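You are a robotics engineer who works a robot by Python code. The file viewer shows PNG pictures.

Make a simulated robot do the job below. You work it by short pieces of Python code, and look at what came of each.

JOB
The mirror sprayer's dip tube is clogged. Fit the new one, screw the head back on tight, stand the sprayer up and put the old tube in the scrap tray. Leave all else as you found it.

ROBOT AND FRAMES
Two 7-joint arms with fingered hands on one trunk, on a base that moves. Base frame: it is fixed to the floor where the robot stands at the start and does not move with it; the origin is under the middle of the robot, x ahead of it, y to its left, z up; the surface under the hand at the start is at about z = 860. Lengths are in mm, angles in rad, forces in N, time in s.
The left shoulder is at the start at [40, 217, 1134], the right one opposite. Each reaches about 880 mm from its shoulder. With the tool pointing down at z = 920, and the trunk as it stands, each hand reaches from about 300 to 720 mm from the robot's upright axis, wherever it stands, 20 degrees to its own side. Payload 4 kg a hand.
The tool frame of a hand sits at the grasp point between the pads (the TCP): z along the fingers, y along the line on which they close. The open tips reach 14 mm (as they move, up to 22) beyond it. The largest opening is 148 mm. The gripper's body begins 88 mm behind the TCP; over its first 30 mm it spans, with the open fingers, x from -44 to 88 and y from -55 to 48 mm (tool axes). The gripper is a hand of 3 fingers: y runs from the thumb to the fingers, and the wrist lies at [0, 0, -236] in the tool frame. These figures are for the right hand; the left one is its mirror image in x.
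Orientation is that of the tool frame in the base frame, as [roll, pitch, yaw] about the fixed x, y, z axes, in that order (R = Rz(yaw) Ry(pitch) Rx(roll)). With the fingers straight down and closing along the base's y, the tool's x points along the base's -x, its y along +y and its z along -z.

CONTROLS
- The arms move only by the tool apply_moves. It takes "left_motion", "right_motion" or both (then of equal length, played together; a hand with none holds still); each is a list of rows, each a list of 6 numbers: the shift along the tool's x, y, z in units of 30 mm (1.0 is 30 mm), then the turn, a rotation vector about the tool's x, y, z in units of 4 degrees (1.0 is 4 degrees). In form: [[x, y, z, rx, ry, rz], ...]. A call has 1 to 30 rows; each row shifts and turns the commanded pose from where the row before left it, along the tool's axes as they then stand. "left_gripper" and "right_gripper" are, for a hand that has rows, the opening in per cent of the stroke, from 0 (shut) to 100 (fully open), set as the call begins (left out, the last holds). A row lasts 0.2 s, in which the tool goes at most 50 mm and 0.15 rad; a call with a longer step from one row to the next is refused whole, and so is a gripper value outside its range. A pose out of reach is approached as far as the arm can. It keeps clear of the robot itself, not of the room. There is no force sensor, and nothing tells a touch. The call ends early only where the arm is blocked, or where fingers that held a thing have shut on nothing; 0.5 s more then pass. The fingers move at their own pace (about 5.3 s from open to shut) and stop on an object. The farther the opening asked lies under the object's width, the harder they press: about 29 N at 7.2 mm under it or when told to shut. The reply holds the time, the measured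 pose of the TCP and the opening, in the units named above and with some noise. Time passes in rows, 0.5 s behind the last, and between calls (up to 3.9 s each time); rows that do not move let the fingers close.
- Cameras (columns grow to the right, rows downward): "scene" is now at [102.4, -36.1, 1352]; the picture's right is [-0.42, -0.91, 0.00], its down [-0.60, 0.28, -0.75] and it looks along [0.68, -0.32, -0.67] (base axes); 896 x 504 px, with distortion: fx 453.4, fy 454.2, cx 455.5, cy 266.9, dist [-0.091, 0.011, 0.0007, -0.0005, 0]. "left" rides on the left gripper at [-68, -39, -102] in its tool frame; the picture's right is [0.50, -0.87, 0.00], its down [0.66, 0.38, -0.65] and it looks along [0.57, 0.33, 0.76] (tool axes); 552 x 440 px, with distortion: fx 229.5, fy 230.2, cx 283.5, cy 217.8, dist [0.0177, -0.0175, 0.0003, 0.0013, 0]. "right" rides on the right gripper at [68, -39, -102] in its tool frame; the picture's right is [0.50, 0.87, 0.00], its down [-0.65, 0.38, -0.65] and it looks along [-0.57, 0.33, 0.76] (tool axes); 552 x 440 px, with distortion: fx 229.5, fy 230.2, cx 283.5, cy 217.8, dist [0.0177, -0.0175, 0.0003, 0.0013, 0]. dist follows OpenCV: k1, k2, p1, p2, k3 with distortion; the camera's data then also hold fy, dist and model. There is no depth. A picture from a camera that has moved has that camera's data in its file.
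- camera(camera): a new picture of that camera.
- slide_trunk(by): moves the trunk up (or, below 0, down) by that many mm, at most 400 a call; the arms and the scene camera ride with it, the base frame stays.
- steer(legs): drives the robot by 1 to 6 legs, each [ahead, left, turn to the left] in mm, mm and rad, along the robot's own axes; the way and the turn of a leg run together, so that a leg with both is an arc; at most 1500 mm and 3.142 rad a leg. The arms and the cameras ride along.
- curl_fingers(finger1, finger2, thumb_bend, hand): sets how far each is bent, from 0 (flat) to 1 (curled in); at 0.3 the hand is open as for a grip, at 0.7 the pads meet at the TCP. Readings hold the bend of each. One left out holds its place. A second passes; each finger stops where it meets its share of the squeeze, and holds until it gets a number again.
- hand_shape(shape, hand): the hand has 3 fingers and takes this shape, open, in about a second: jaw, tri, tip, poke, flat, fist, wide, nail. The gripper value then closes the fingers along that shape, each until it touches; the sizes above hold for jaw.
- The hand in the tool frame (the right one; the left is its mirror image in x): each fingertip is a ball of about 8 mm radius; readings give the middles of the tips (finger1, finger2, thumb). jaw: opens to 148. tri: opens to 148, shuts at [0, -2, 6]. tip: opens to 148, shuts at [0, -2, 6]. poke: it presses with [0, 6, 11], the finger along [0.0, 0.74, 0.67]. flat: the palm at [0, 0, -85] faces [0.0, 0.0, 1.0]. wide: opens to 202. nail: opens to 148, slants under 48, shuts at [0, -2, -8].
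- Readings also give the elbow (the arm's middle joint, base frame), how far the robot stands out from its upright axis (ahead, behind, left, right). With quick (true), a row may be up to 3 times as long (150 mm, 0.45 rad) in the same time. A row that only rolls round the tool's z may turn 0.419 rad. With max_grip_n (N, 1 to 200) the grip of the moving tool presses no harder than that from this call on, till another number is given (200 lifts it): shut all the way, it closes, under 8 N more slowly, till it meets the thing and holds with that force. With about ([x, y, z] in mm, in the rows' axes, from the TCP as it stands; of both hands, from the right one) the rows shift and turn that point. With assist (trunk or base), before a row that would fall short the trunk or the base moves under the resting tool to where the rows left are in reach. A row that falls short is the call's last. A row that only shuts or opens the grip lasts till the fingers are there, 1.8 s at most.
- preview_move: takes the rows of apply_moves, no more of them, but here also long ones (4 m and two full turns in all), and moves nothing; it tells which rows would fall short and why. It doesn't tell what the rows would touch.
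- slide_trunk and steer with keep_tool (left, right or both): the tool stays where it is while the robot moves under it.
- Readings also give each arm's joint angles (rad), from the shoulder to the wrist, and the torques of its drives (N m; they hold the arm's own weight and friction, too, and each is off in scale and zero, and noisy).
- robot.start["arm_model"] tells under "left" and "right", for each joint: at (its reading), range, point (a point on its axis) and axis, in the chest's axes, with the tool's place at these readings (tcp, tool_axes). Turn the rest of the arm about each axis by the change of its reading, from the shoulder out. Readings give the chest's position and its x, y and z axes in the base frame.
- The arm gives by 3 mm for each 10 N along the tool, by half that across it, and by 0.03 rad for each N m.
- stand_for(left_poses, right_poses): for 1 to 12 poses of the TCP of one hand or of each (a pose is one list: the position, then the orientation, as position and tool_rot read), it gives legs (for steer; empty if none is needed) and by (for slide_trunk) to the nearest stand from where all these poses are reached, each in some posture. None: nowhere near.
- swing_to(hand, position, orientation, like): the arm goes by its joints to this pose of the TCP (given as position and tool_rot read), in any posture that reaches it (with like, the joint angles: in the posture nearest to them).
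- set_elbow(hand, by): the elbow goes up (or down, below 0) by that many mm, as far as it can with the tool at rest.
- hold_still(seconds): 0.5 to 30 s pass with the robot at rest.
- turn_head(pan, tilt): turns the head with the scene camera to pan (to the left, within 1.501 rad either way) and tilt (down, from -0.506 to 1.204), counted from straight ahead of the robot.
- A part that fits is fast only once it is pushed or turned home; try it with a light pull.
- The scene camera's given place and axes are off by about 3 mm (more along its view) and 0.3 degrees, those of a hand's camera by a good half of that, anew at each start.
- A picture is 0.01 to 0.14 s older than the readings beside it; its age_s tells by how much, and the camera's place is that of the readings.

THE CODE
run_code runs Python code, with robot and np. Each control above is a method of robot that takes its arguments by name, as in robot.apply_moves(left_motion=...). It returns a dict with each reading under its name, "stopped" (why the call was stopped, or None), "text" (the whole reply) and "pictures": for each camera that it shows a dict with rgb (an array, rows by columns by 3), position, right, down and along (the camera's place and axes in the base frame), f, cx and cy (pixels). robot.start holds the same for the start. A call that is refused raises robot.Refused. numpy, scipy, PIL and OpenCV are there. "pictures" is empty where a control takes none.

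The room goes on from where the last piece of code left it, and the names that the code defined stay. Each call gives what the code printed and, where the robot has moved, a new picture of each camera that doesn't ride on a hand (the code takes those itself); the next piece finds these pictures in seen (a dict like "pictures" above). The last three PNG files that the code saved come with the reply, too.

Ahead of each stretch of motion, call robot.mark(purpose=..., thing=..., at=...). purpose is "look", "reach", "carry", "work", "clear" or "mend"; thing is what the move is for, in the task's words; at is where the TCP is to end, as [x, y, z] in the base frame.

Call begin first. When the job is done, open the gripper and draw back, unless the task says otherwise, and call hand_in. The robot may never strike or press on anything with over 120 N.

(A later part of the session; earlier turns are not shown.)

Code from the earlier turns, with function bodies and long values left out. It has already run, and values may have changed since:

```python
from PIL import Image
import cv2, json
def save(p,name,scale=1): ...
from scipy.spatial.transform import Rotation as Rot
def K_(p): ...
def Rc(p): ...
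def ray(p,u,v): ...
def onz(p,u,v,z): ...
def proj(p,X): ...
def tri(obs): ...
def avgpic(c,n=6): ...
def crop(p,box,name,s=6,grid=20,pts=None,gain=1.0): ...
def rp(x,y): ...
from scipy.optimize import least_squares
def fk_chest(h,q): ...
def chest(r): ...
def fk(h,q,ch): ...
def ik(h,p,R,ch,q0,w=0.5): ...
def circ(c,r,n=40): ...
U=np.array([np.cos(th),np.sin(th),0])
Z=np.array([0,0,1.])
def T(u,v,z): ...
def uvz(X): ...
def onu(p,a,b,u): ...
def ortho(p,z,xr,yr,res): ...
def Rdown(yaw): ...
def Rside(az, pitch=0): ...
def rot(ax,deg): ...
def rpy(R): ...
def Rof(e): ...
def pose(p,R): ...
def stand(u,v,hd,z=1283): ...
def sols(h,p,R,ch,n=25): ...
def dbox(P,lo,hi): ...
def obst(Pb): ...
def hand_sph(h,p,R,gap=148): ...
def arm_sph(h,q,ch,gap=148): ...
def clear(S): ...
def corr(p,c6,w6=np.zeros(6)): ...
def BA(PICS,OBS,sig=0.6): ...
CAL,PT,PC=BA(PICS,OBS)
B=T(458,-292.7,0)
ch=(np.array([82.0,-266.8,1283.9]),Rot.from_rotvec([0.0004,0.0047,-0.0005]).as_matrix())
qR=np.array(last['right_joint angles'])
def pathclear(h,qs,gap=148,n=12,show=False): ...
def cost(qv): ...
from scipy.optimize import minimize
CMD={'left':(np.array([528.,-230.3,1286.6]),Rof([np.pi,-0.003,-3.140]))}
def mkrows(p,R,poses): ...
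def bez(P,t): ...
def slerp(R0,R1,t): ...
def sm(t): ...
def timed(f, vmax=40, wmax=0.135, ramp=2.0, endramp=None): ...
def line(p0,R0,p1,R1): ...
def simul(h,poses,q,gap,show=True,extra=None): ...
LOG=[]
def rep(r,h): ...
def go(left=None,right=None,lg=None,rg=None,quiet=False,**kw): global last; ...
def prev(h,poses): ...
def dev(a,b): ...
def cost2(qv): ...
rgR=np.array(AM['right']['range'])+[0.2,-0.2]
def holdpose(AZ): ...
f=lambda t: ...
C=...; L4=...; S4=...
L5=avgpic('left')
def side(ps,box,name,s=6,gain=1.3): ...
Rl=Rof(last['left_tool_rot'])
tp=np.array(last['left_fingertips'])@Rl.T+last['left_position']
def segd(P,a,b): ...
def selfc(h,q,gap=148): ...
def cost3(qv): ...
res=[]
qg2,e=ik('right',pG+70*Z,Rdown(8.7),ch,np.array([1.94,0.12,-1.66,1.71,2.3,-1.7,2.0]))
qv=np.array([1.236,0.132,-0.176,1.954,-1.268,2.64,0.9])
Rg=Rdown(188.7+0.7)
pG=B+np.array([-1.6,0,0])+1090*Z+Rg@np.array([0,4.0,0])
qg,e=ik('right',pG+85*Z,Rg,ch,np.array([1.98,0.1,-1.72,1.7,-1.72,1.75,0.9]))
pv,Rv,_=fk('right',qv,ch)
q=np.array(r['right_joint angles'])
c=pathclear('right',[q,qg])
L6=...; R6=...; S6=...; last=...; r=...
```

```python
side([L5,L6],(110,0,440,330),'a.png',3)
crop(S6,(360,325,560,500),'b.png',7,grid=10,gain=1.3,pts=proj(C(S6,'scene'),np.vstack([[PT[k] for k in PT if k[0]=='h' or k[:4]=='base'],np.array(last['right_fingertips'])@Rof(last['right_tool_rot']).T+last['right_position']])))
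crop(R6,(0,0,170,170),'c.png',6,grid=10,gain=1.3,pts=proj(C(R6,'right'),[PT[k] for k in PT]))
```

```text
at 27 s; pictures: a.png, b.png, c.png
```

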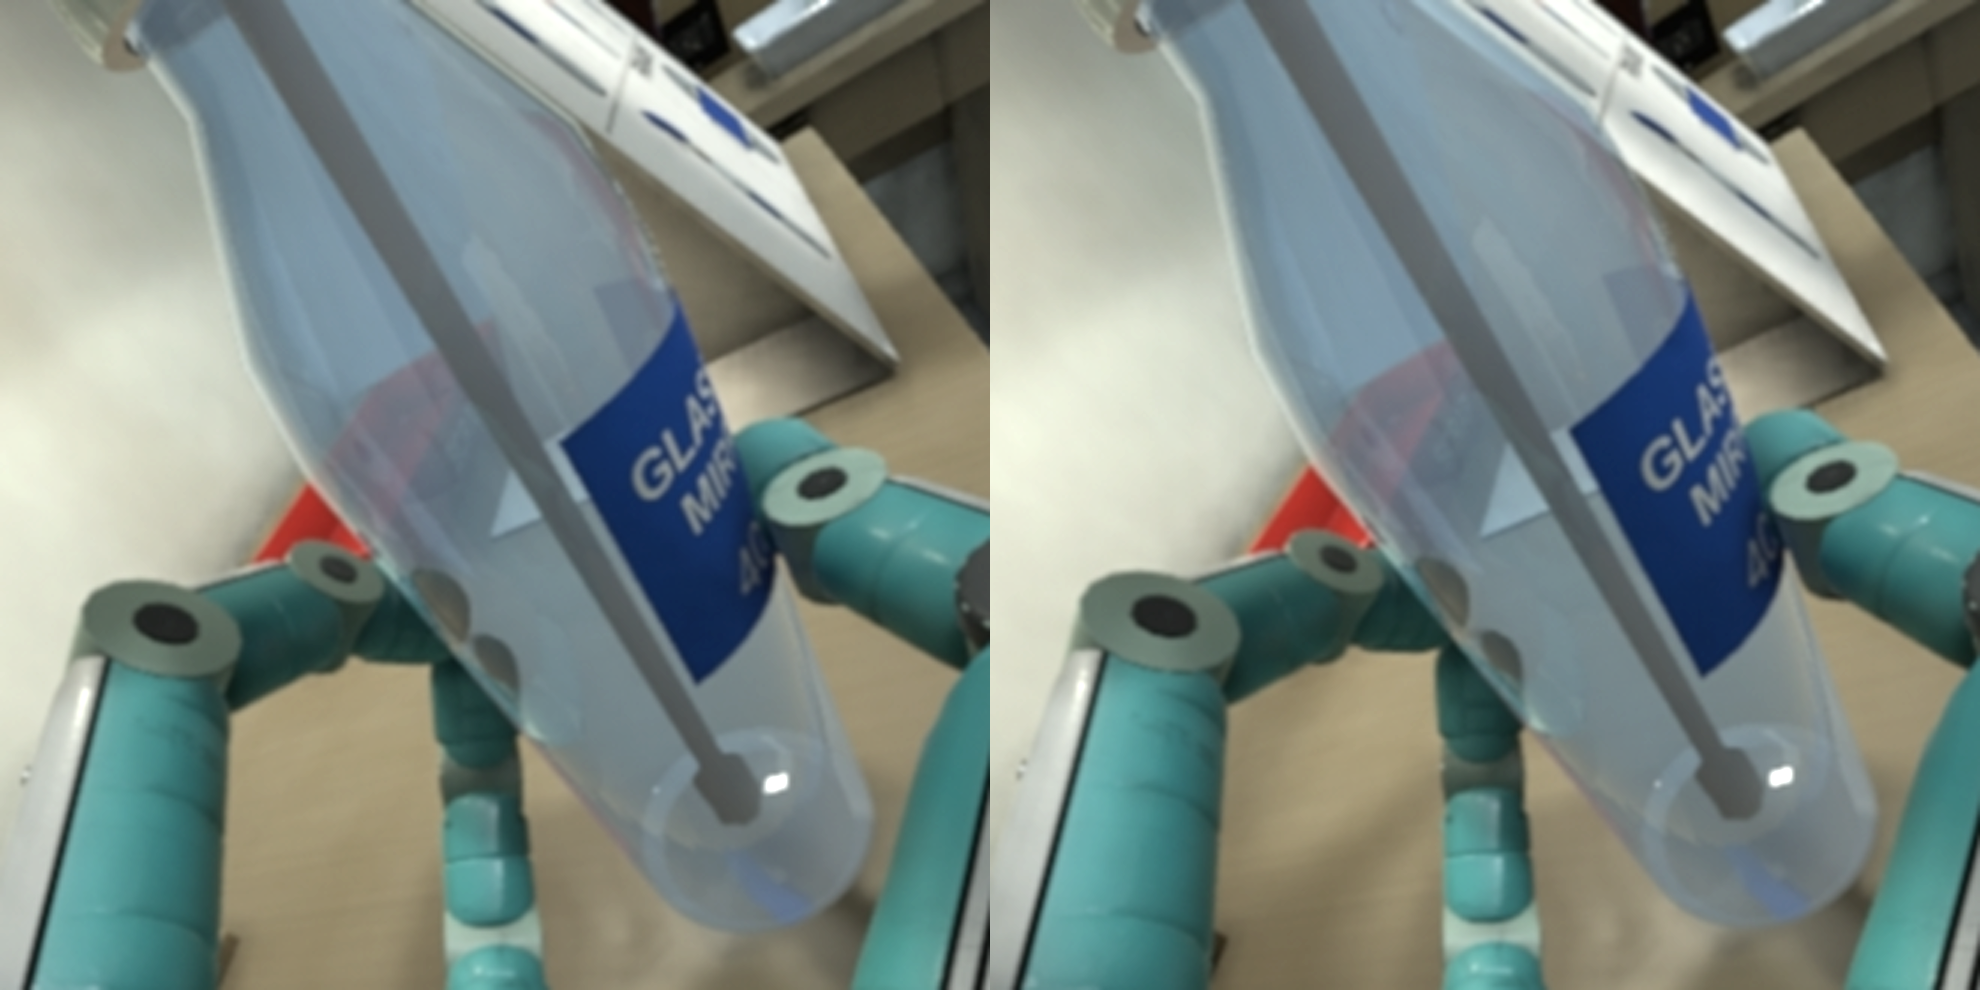

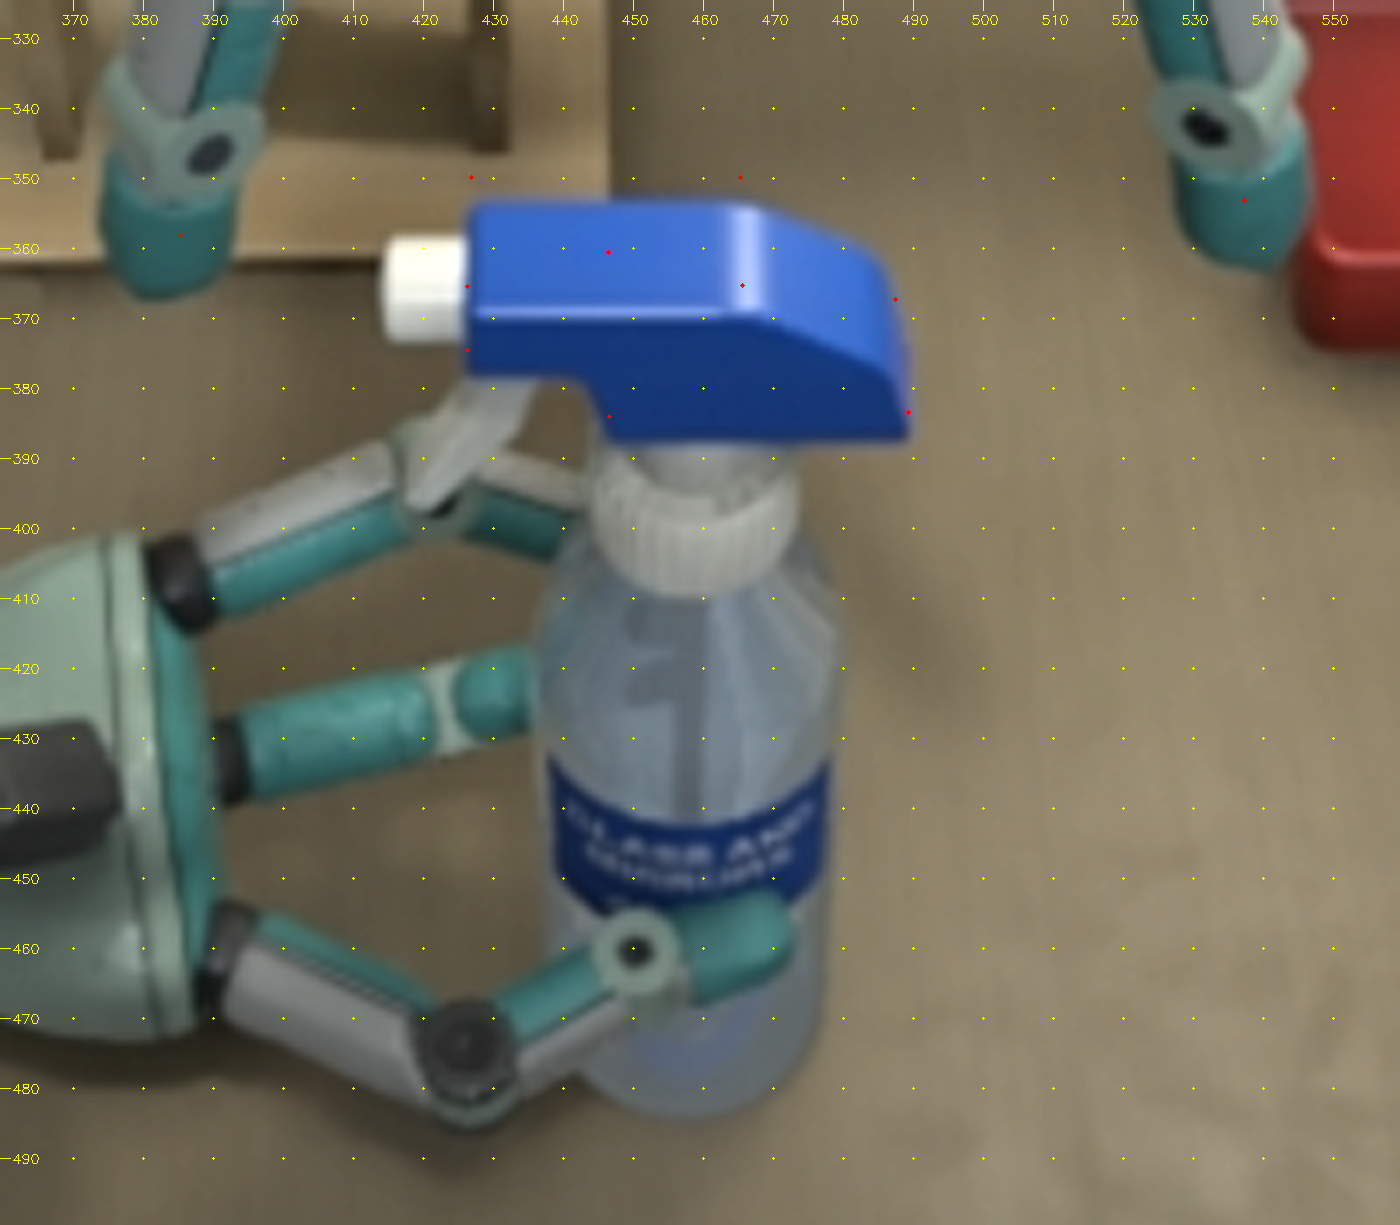

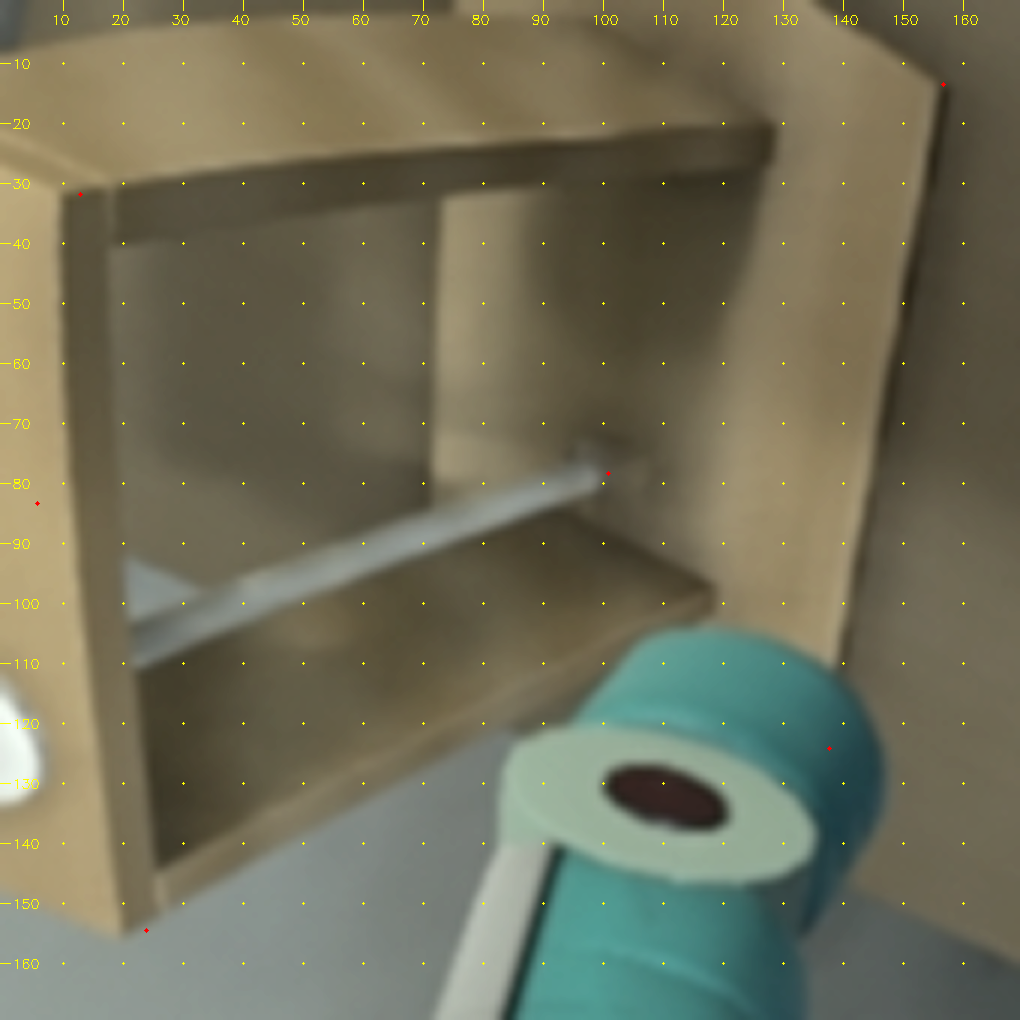

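```python
from scipy.ndimage import map_coordinates, gaussian_filter
for uv in [(440.3,374.2),(483,372),(464.5,365),(452,365)]: print(uvz(onu(PC['S3'],*uv,447.1))-[458,-292.7,1074])
def blue(p):
    a=p['rgb'].astype(float); return np.clip((a[...,2]-np.maximum(a[...,0],a[...,1]))/(a[...,2]+15),-0.1,1)
PROF=np.array([(35.5,34),(35.5,18),(17.5,18),(14,0),(-34.5,0),(-29,22),(-7.3,33.7)],float)
def head_edges(o,R,p):
    n=len(PROF);Vt=[np.array([[x,y,z] for x,z in PROF])@R.T+o for y in (-11,11)];c=p['position']
    def front(nrm,pt): return (R@nrm)@(c-pt)>0
    fs=[front(np.array([0,s,0.]),Vt[i][0]) for i,s in enumerate((-1,1))]
    fr=[]
    for i in range(n):
        e=PROF[(i+1)%n]-PROF[i];fr.append(front(np.array([-e[1],0,e[0]]),Vt[0][i]))
    E=[]
    for i in range(n):
        j=(i+1)%n
        for k,y in enumerate((-11,11)):
            if fs[k]!=fr[i] and not(i in(1,2) and fr[i]): E.append(([PROF[i,0],y,PROF[i,1]],[PROF[j,0],y,PROF[j,1]]))
        if fr[i]!=fr[j] and j!=2: E.append(([PROF[j,0],-11,PROF[j,1]],[PROF[j,0],11,PROF[j,1]]))
    P=[];D=[]
    for a,b in E:
        a=np.array(a,float);b=np.array(b,float);L=np.linalg.norm(b-a)
        for t in np.arange(2.5,L-2.4,1.5)/L: P.append(a+(b-a)*t);D.append((b-a)/L)
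    return np.array(P),np.array(D)
def fit_head(ps,o,R,prior=(5,5,5,.05,.05,.1),rng_=(12,6,3,2),name=None):
    o0,R00=o.copy(),R.copy();BL=[blue(p) for p in ps]
    for rg_ in rng_:
        data=[]
        for p,b in zip(ps,BL):
            P,D=head_edges(o,R,p);a=proj(p,P@R.T+o);t=proj(p,(P+D*.5)@R.T+o)-a;t/=np.linalg.norm(t,axis=1)[:,None];nn=np.c_[t[:,1],-t[:,0]]
            cen=proj(p,o+R@[0,0,22])[0];nn*=np.sign(((a-cen)*nn).sum(1))[:,None]
            s=np.arange(-rg_-1,rg_+1.01,.25);X=a[:,None]+nn[:,None]*s[None,:,None]
            v=map_coordinates(b,[X[...,1],X[...,0]],order=1,cval=np.nan)
            keep=[];tg=[]
            for i in range(len(P)):
                if np.isnan(v[i]).any(): continue
                k=np.where((v[i,:-1]>.22)&(v[i,1:]<=.22))[0]
                if len(k)==0: continue
                k=k[np.argmin(np.abs(s[k]))];hi=v[i,max(k-7,0)];lo=v[i,min(k+8,len(s)-1)]
                if hi-lo<.2: continue
                m=(hi+lo)/2;sl=slice(max(k-7,0),min(k+9,len(s)));ss=np.interp(-m,np.maximum.accumulate(-v[i,sl]),s[sl])
                keep.append(i);tg.append(a[i]+nn[i]*ss)
            if keep: data.append((p,P[keep],nn[keep],np.array(tg)))
        def f(x):
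            Rx=cv2.Rodrigues(x[3:]/100)[0]@R00
            return np.concatenate([((proj(p,P@Rx.T+o0+x[:3])-tg)*nn).sum(1) for p,P,nn,tg in data]+[x[:3]/prior[:3],x[3:]/100/prior[3:]])
        sol=least_squares(f,np.r_[o-o0,100*Rot.from_matrix(R@R00.T).as_rotvec()],loss='soft_l1',f_scale=.5)
        o=o0+sol.x[:3];R=cv2.Rodrigues(sol.x[3:]/100)[0]@R00
    print('head',uvz(o).round(1),'axis tilt(u,v) deg',np.degrees(uvz(R[:,2])[:2]).round(1),'yaw',np.degrees(np.arctan2(R[1,0],R[0,0])).round(1),'n',[len(d[1]) for d in data],'med',np.median(np.abs(sol.fun)).round(2))
    if name:
        ims=[]
        for p in ps:
            a=proj(p,np.vstack([head_edges(o,R,p)[0],circ([0,0,-34],17.3,30)])@R.T+o);c=a.mean(0);w=int(np.abs(a-c).max()*1.3)+5;s=700/(2*w)
            Mx=np.array([[s,0,350-s*c[0]],[0,s,350-s*c[1]]]);im=np.clip(cv2.warpAffine(p['rgb'],Mx,(700,700),flags=cv2.INTER_CUBIC)*1.3,0,255).astype(np.uint8)
            for q in a@Mx[:,:2].T+Mx[:,2]: cv2.circle(im,(int(round(q[0])),int(round(q[1]))),1,(255,0,0),-1)
            ims.append(im)
        Image.fromarray(np.hstack(ims)).save(name)
    return o,R
oH,RH=fit_head([PC['S3'],PC['L3'],PC['S1'],PC['R1']],B+1074*Z,rot(Z,98.7),name='a.png')
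oH,RH=fit_head([C(S6,'scene'),C(R6,'right')],B+1074*Z-5*U,rot(Z,98.7),name='b.png')
```

```text
[-10.9    18.266  17.16 ]
[-10.9   -28.618  19.549]
[-10.9    -8.085  32.769]
[-10.9     5.37   33.209]
head [ 457.4 -292.6 1074.5] axis tilt(u,v) deg [-0.3 -0.4] yaw 97.9 n [132, 130, 112, 124] med 0.23
head [ 451.4 -292.9 1076.7] axis tilt(u,v) deg [-2.4  0. ] yaw 96.7 n [132, 132] med 0.25
at 27 s; pictures: b.png
```

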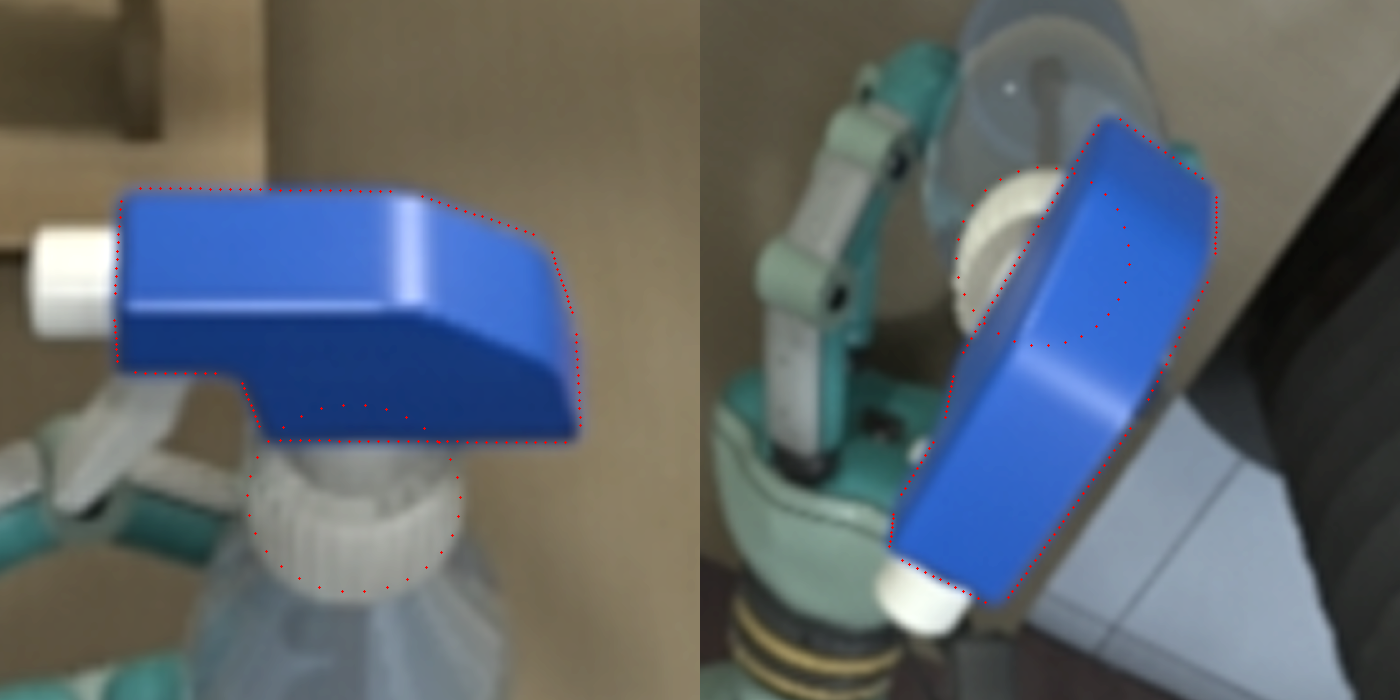

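```python
PROF=np.array([(35.5,33.7),(35.5,17.3),(18,17.3),(14,0),(-34.5,0),(-29,20),(-7.8,33.3)],float)
def oncyl(p,a,b,c,r):
    d=ray(p,a,b);o=p['position'];w=(o-c)[:2];A=d[:2]@d[:2];Bq=w@d[:2];t=(-Bq-np.sqrt(Bq*Bq-A*(w@w-r*r)))/A;X=o+d*t
    return np.degrees(np.arctan2(*(X-c)[1::-1])),X[2]
L4c=C(L4,'left')
print(oncyl(L4c,294.3,99.7,B,28),oncyl(L4c,327.5,166.3,B,28),oncyl(PC['S1'],446.5,344,B,28),oncyl(PC['S1'],446.7,362.5,B,28),oncyl(PC['R0'],368,239,B,28),oncyl(PC['R0'],376.7,262,B,28))
LAB=dict(a0=129.,a1=248.,z0=74.,z1=120.,r=28.0)
def bottle_pts(o,R,p):
    c=R.T@(p['position']-o);az=np.arctan2(c[1],c[0]);dd=np.hypot(*c[:2]);da=np.arccos(28/dd)
    P=[];N=[];K=[]
    e=lambda a:np.array([np.cos(a),np.sin(a),0])
    vis=lambda a:np.cos(a-az)>np.cos(da-0.2)
    for a in np.radians(np.arange(LAB['a0']+5,LAB['a1']-4,3)):
        if vis(a):
            for z,s in [(LAB['z0'],-1),(LAB['z1'],1)]: P.append(e(a)*LAB['r']+z*Z);N.append(s*Z);K.append(0)
    for a,s in [(np.radians(LAB['a0']),-1),(np.radians(LAB['a1']),1)]:
        if vis(a):
            for z in np.arange(LAB['z0']+3,LAB['z1']-2,2): P.append(e(a)*LAB['r']+z*Z);N.append(e(a+s*np.pi/2));K.append(1)
    for s in (-1,1):
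        for z in np.arange(8,138,3): P.append(e(az+s*da)*27.5+z*Z);N.append(e(az+s*da));K.append(2)
    return np.array(P),np.array(N),np.array(K)
def fit_bottle(ps,o,R,prior=(5,5,5,.03,.03,.2),rng_=(12,6,3,3),name=None):
    o0,R00=o.copy(),R.copy()
    for rg_ in rng_:
        data=[]
        for p in ps:
            im=p['rgb'].astype(float);F0=blue(p);F2=(im[...,2]-im[...,0])/(im[...,2]+im[...,0]+10);teal=(im[...,1]-im[...,0])/(im[...,1]+10)>0.25
            P,N,K=bottle_pts(o,R,p);a=proj(p,P@R.T+o)
            D=np.where((K==0)[:,None],np.cross(Z,P)/28,Z);t=proj(p,(P+D*.3)@R.T+o)-a;t/=np.linalg.norm(t,axis=1)[:,None];nn=np.c_[t[:,1],-t[:,0]]
            nn*=np.sign(((proj(p,(P+N*.3)@R.T+o)-a)*nn).sum(1))[:,None]
            s=np.arange(-rg_-1,rg_+1.01,.25);X=a[:,None]+nn[:,None]*s[None,:,None];keep=[];tg=[]
            for i in range(len(P)):
                v=map_coordinates(F2 if K[i]==2 else F0,[X[i,:,1],X[i,:,0]],order=1,cval=np.nan)
                if np.isnan(v).any(): continue
                g=-gaussian_filter(v,3,order=1);k=np.argmax(g)
                if g[k]<(0.003 if K[i]==2 else 0.012) or k<3 or k>len(s)-4: continue
                if K[i]==2 and map_coordinates(teal*1.,[X[i,max(0,k-10):k+10,1],X[i,max(0,k-10):k+10,0]],order=0).any(): continue
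                keep.append(i);tg.append(X[i,k])
            if keep: data.append((p,P[keep],nn[keep],np.array(tg),np.where(K[keep]==2,.6,1)))
        def f(x):
            Rx=cv2.Rodrigues(x[3:]/100)[0]@R00
            return np.concatenate([((proj(p,P@Rx.T+o0+x[:3])-tg)*nn).sum(1)*w for p,P,nn,tg,w in data]+[x[:3]/prior[:3],x[3:]/100/prior[3:]])
        sol=least_squares(f,np.r_[o-o0,100*Rot.from_matrix(R@R00.T).as_rotvec()],loss='cauchy',f_scale=.8)
        o=o0+sol.x[:3];R=cv2.Rodrigues(sol.x[3:]/100)[0]@R00
    print('bottle foot',uvz(o).round(1),'top',uvz(o+R[:,2]*214).round(1),'tilt',np.degrees(uvz(R[:,2])[:2]).round(2),'yaw',np.degrees(np.arctan2(R[1,0],R[0,0])).round(1),'n',[len(d[1]) for d in data],'med',np.median(np.abs(sol.fun)).round(2))
    if name:
        p=ps[0];crop(p,(100,0,450,340),name,3,grid=0,gain=1.3,pts=proj(p,np.vstack([bottle_pts(o,R,p)[0],circ([0,0,180],17.3,60)])@R.T+o))
    return o,R
oB,RB=fit_bottle([L4c,C(S4,'scene')],B+860*Z,np.eye(3),name='a.png')
oB,RB=fit_bottle([L4c],B+860*Z,np.eye(3))
oB,RB=fit_bottle([C(L5,'left')],oB-2*U,RB)
oB,RB=fit_bottle([C(L6,'left')],oB-2*U,RB,name='b.png')
oB,RB=fit_bottle([C(L6,'left'),C(S6,'scene')],oB,RB)
```

```text
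(np.float64(133.11954694627298), np.float64(986.5800895045329)) (np.float64(133.06066070417378), np.float64(941.7600374085537)) (np.float64(128.09918052612724), np.float64(982.8049971762608)) (np.float64(127.83768137109061), np.float64(938.2080582524857)) (np.float64(-113.48811479989746), np.float64(940.3360176665478)) (np.float64(-113.06306183569177), np.float64(984.1955485769404))
bottle foot [ 456.7 -293.   867. ] top [ 455.6 -291.5 1081. ] tilt [-0.29  0.42] yaw 0.8 n [132, 180] med 0.47
bottle foot [ 455.2 -291.6  869.1] top [ 453.6 -283.1 1082.9] tilt [-0.43  2.29] yaw -0.2 n [127] med 0.28
bottle foot [ 452.8 -292.1  867.9] top [ 452.1 -288.7 1081.9] tilt [-0.2   0.91] yaw 0.2 n [103] med 0.18
bottle foot [ 449.3 -292.2  867.9] top [ 448.8 -289.3 1081.9] tilt [-0.12  0.79] yaw -1.0 n [100] med 0.13
bottle foot [ 449.3 -292.4  866.6] top [ 450.2 -292.3 1080.6] tilt [0.22 0.03] yaw -0.6 n [104, 145] med 0.31
at 27 s; pictures: a.png, b.png
```

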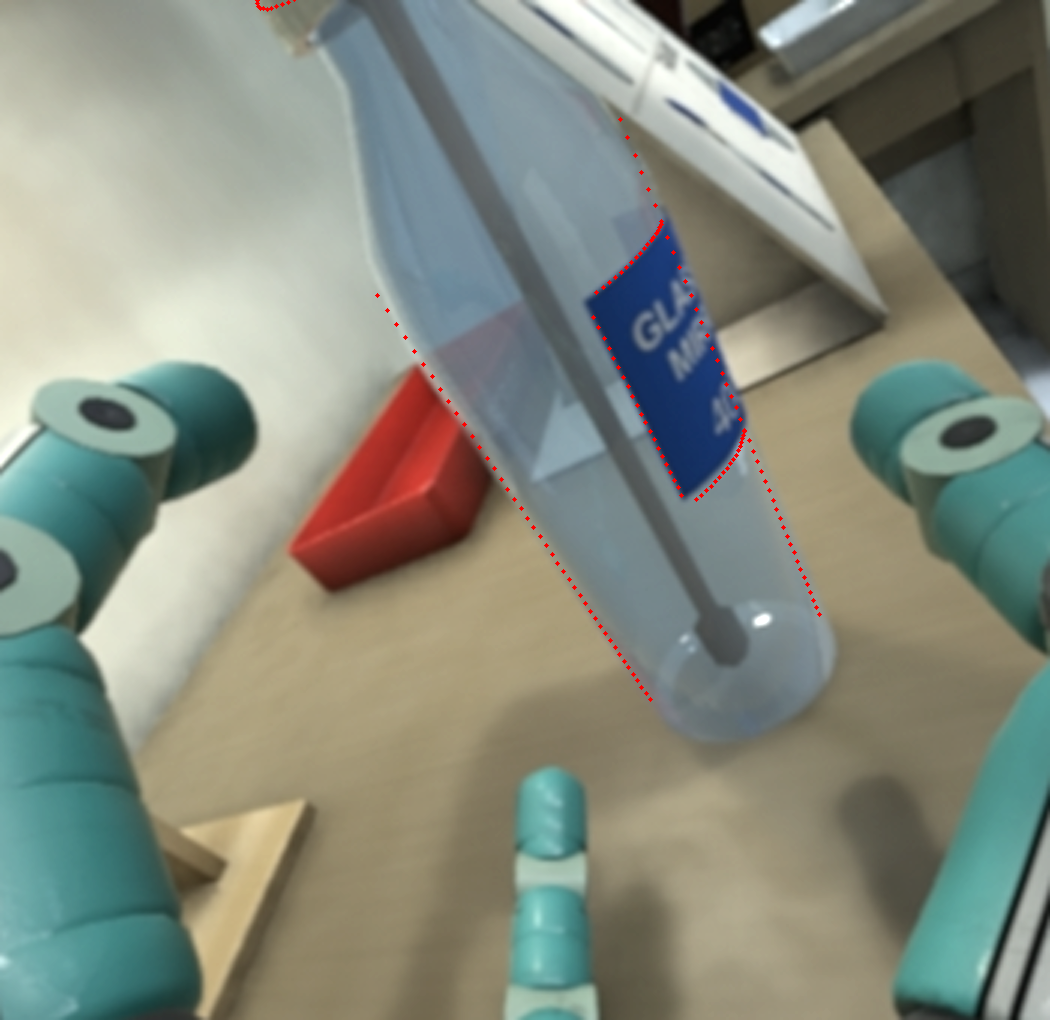

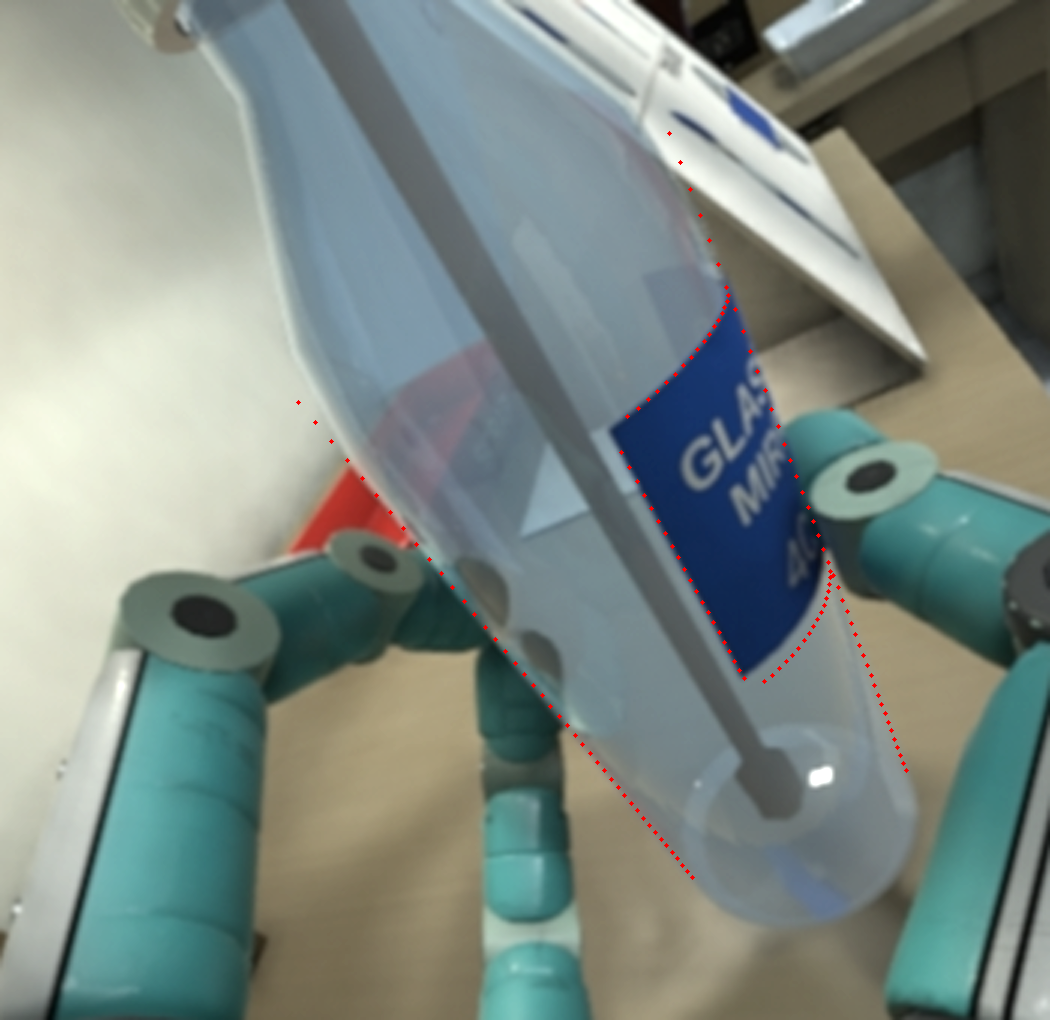

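```python
LAB.update(z0=81.,z1=125.)
oB,RB=fit_bottle([C(L6,'left'),C(S6,'scene')],T(451,-292.7,860),np.eye(3))
oH,RH=fit_head([C(S6,'scene'),C(R6,'right')],T(451,-292.7,1076),rot(Z,97.2),prior=(5,5,5,.002,.002,.1))
H_init=(oH.copy(),RH.copy());B_init=(oB.copy(),RB.copy())
AX=T(451.0,-292.7,0)
Rg=Rdown(187.2);pG=AX+1091*Z+Rg@np.array([0,5.5,0])
p1,R1_=CMD['right']
go(right=timed(line(p1,R1_,pG,Rg),9,0.1,2,3),rg=43)
go(right=[CMD['right']]*3,rg=0)
def look(n=4):
    global S,L,R_
    S=C(avgpic('scene',n),'scene');L=C(avgpic('left',n),'left');R_=C(avgpic('right',n),'right')
look();S7,L7,R7=S,L,R_
oB,RB=fit_bottle([L,S],oB,RB,name='a.png')
oH,RH=fit_head([S,R_],oH,RH,prior=(5,5,5,.01,.01,.1),name='b.png')
crop(R_,(0,0,552,440),'c.png',2,grid=0,gain=1.3)
```

```text
bottle foot [ 450.2 -293.6  862. ] top [ 449.5 -291.6 1076. ] tilt [-0.19  0.51] yaw -0.4 n [114, 148] med 0.45
head [ 450.9 -293.  1077.2] axis tilt(u,v) deg [-1.   0.1] yaw 97.0 n [131, 131] med 0.28
right t 29.5 stop None pos [ 485.  -223.2 1091.4] err [ 0.4 -1.4  0.4] [ 4. -2.  3.] gap 63.5
   q [1.848, 0.127, -1.754, 1.824, -1.827, 1.625, 1.037] tq [17.37, 1.34, 5.46, -0.91, -0.08, 0.14, -0.02] tips [[34.4, 20.0, 5.6], [-33.7, 21.0, 6.5], [-0.6, -40.0, 5.9]] el [ 389. -564. 1376.] chz 1284.3
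["right joints allow a turn about the tool's z of: [2.618, -4.014]"]
right t 33.0 stop None pos [ 484.  -221.6 1091.3] err [-0.6  0.2  0.3] [ 4. -2. -3.] gap 24.4
   q [1.848, 0.127, -1.756, 1.827, -1.829, 1.623, 1.042] tq [19.27, 1.81, 6.57, -1.56, -0.05, 0.24, -0.24] tips [[7.9, 7.8, 1.3], [-3.3, 7.6, 5.4], [0.0, -24.3, 4.7]] el [ 389. -567. 1382.] chz 1284.3
["right joints allow a turn about the tool's z of: [2.618, -4.014]"]
bottle foot [ 448.8 -290.4  863.7] top [ 451.3 -297.1 1077.6] tilt [ 0.68 -1.79] yaw -1.0 n [111, 147] med 0.48
head [ 453.2 -296.8 1077.6] axis tilt(u,v) deg [-0.8 -0.1] yaw 98.9 n [32, 100] med 0.22
at 33 s; pictures: scene, a.png, b.png, c.png
```

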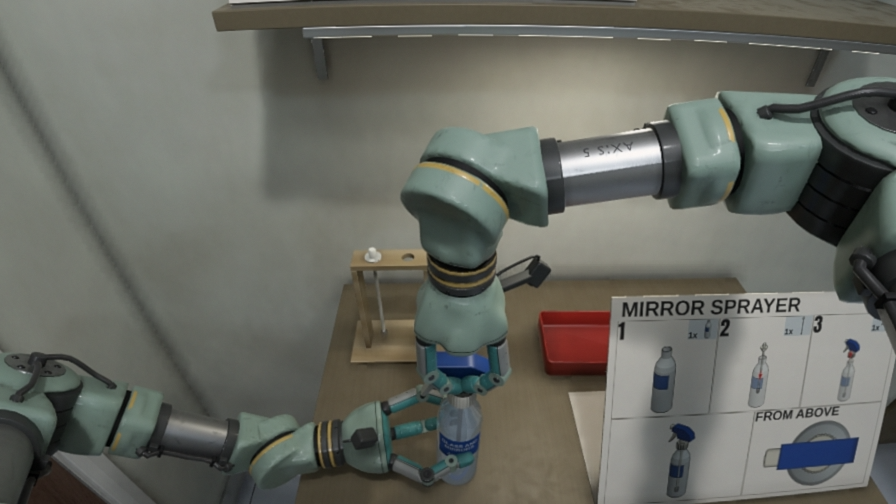

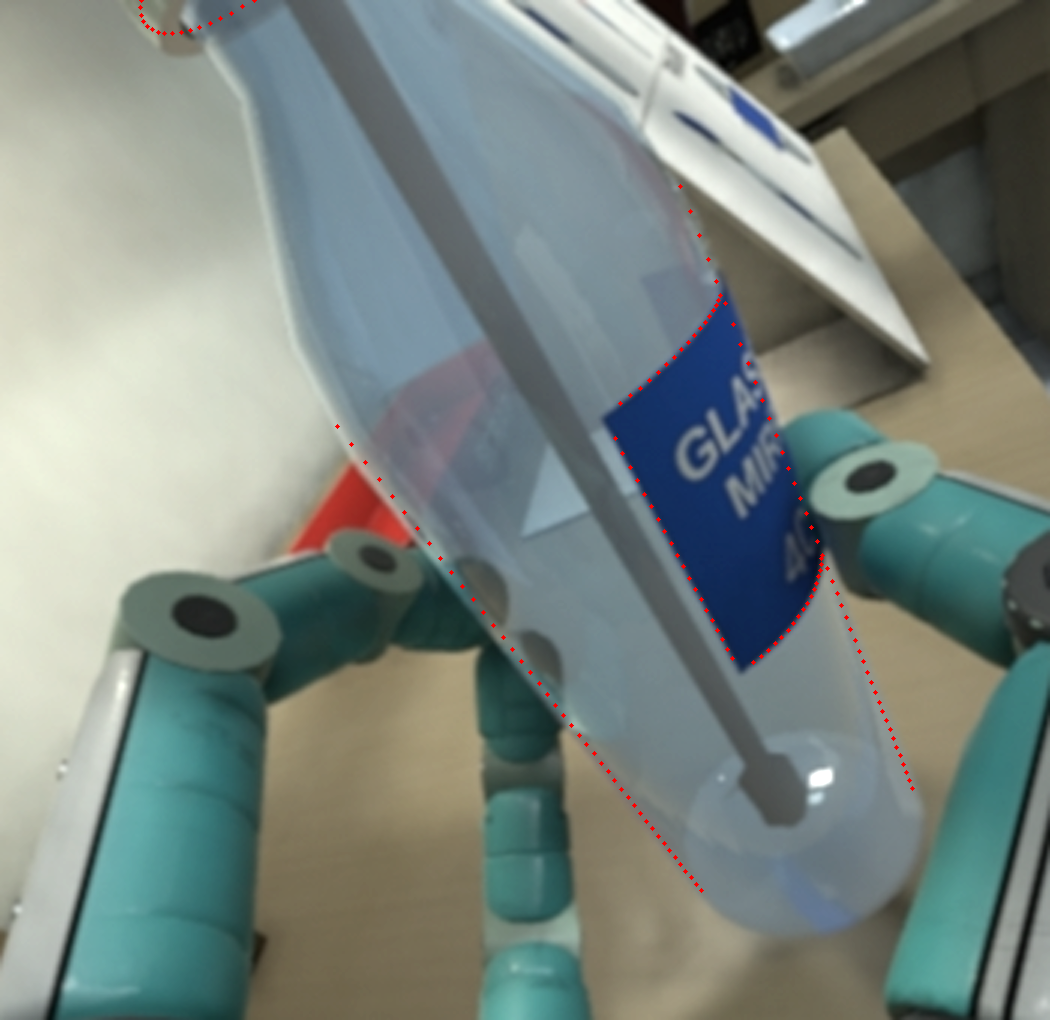

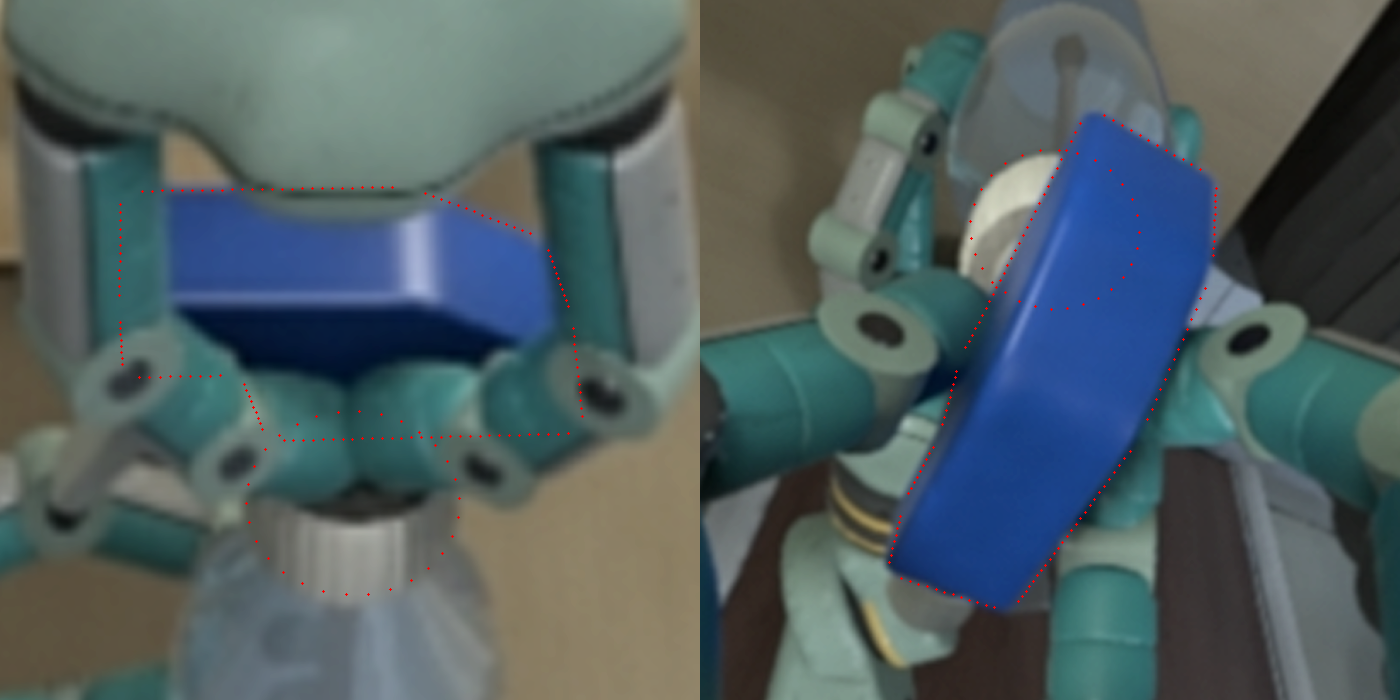

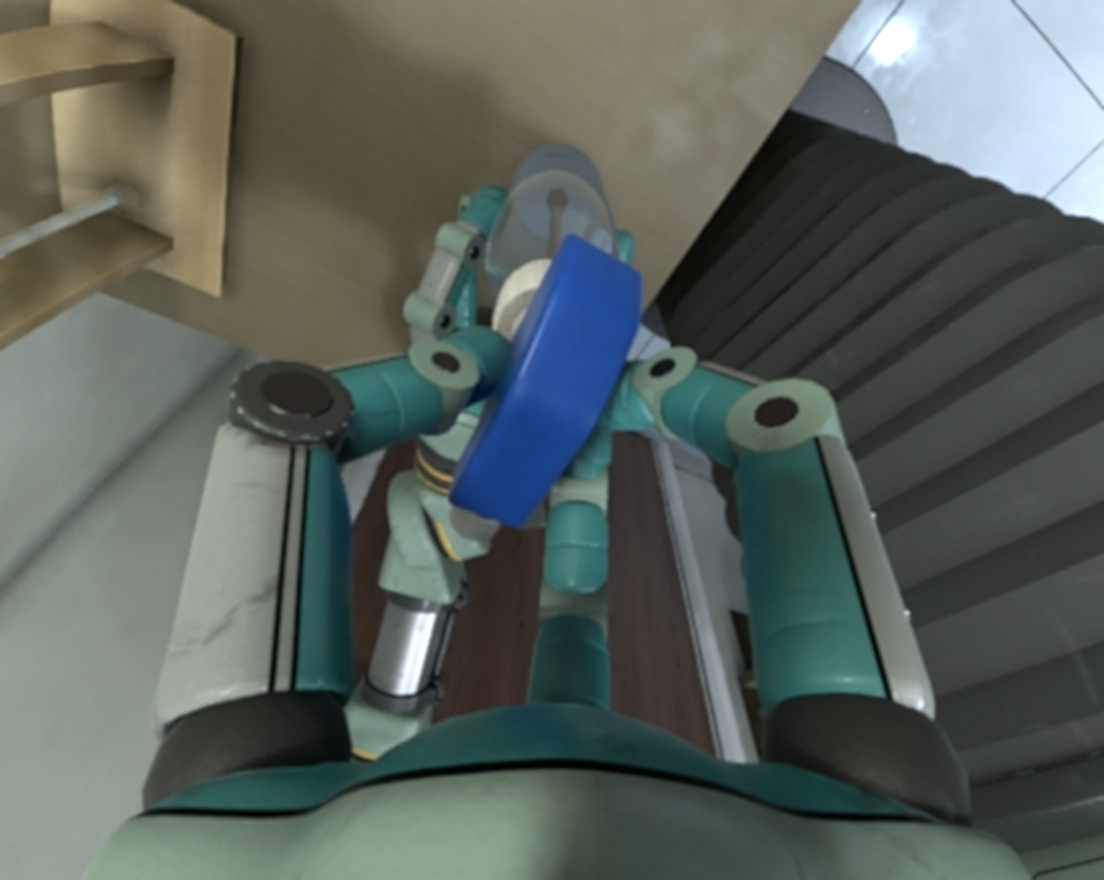

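```python
def toolpose(h): return np.array(last[h+'_position']),Rof(last[h+'_tool_rot'])
def inhand():
    p,R=toolpose('right');c=R.T@(oH-p);Rr=R.T@RH
    print('head in tool',c.round(1),'rel yaw',np.degrees(np.arctan2(Rr[1,0],-Rr[0,0])).round(1),'axis',np.degrees(Rr[:2,2]).round(1));return c
hc=inhand()
YAW=187.2
def screw(dyaw,dz,hc,AX,w=0.14,blend=3,ramp=1.5,endramp=1.5):
    global YAW
    p0,R0=CMD['right'];y0=YAW
    def nom(t):
        R=Rdown(y0+dyaw*t);p=AX-R@np.array([hc[0],hc[1],0]);p[2]=p0[2]+dz*t;return p,R
    off=p0-nom(0)[0];tb=min(1,blend*np.degrees(w)/max(abs(dyaw),1e-6))
    YAW=y0+dyaw
    return timed(lambda t:(nom(t)[0]+off*(1-sm(t/tb)),nom(t)[1]),20,w,ramp,endramp)
AX=T(450.5,-292.6,0)
robot.mark(purpose='work',thing='spray head',at=[float(x) for x in AX+1092*Z])
go(right=screw(50,0.3,hc,AX,w=0.09,blend=2))
print(last['left_fingertips'],last['left_joint torques'])
look();S8,L8,R8=S,L,R_
def track(dyaw=0):
    global oB,RB,oH,RH
    oB,RB=fit_bottle([L,S],oB,RB,name='a.png')
    oH,RH=fit_head([S,R_],oH,rot(Z,np.degrees(np.arctan2(RH[1,0],RH[0,0]))+dyaw),prior=(5,5,5,.01,.01,.3),rng_=(25,12,6,3,2),name='b.png')
    crop(R_,(0,0,552,440),'c.png',2,grid=0,gain=1.3)
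    return inhand()
track(50)
```

```text
head in tool [ 4.3 -8.4 13.7] rel yaw 1.9 axis [-0.1  0.6]
right t 35.9 stop None pos [ 483.7 -226.  1090.7] err [ 2.3 -0.2 -0.6] [-2.  0. -7.] gap 25.1
   q [1.89, 0.124, -1.805, 1.84, -1.772, 1.562, 0.19] tq [18.59, 1.46, 6.72, -1.03, -0.02, 0.08, -0.19] tips [[9.0, 7.0, 1.3], [-2.9, 6.3, 5.0], [-0.3, -25.7, 5.2]] el [ 385. -565. 1396.] chz 1284.3
["right joints allow a turn about the tool's z of: [3.491, -3.142]"]
[[-8.4, 13.7, 0.3], [10.6, 13.8, -0.2], [0.4, -49.3, 6.4]] [12.55, 4.11, 3.83, 3.63, -0.13, -0.15, -0.12]
bottle foot [ 450.  -293.1  862.1] top [ 450.5 -291.7 1076.1] tilt [0.13 0.37] yaw -0.7 n [115, 151] med 0.38
head [ 451.3 -290.5 1077.6] axis tilt(u,v) deg [-0.1 -0. ] yaw 148.8 n [33, 89] med 0.44
head in tool [ 1.4 -9.4 13. ] rel yaw 2.0 axis [0.  0.2]
at 36 s; pictures: scene, a.png, b.png, c.png
```

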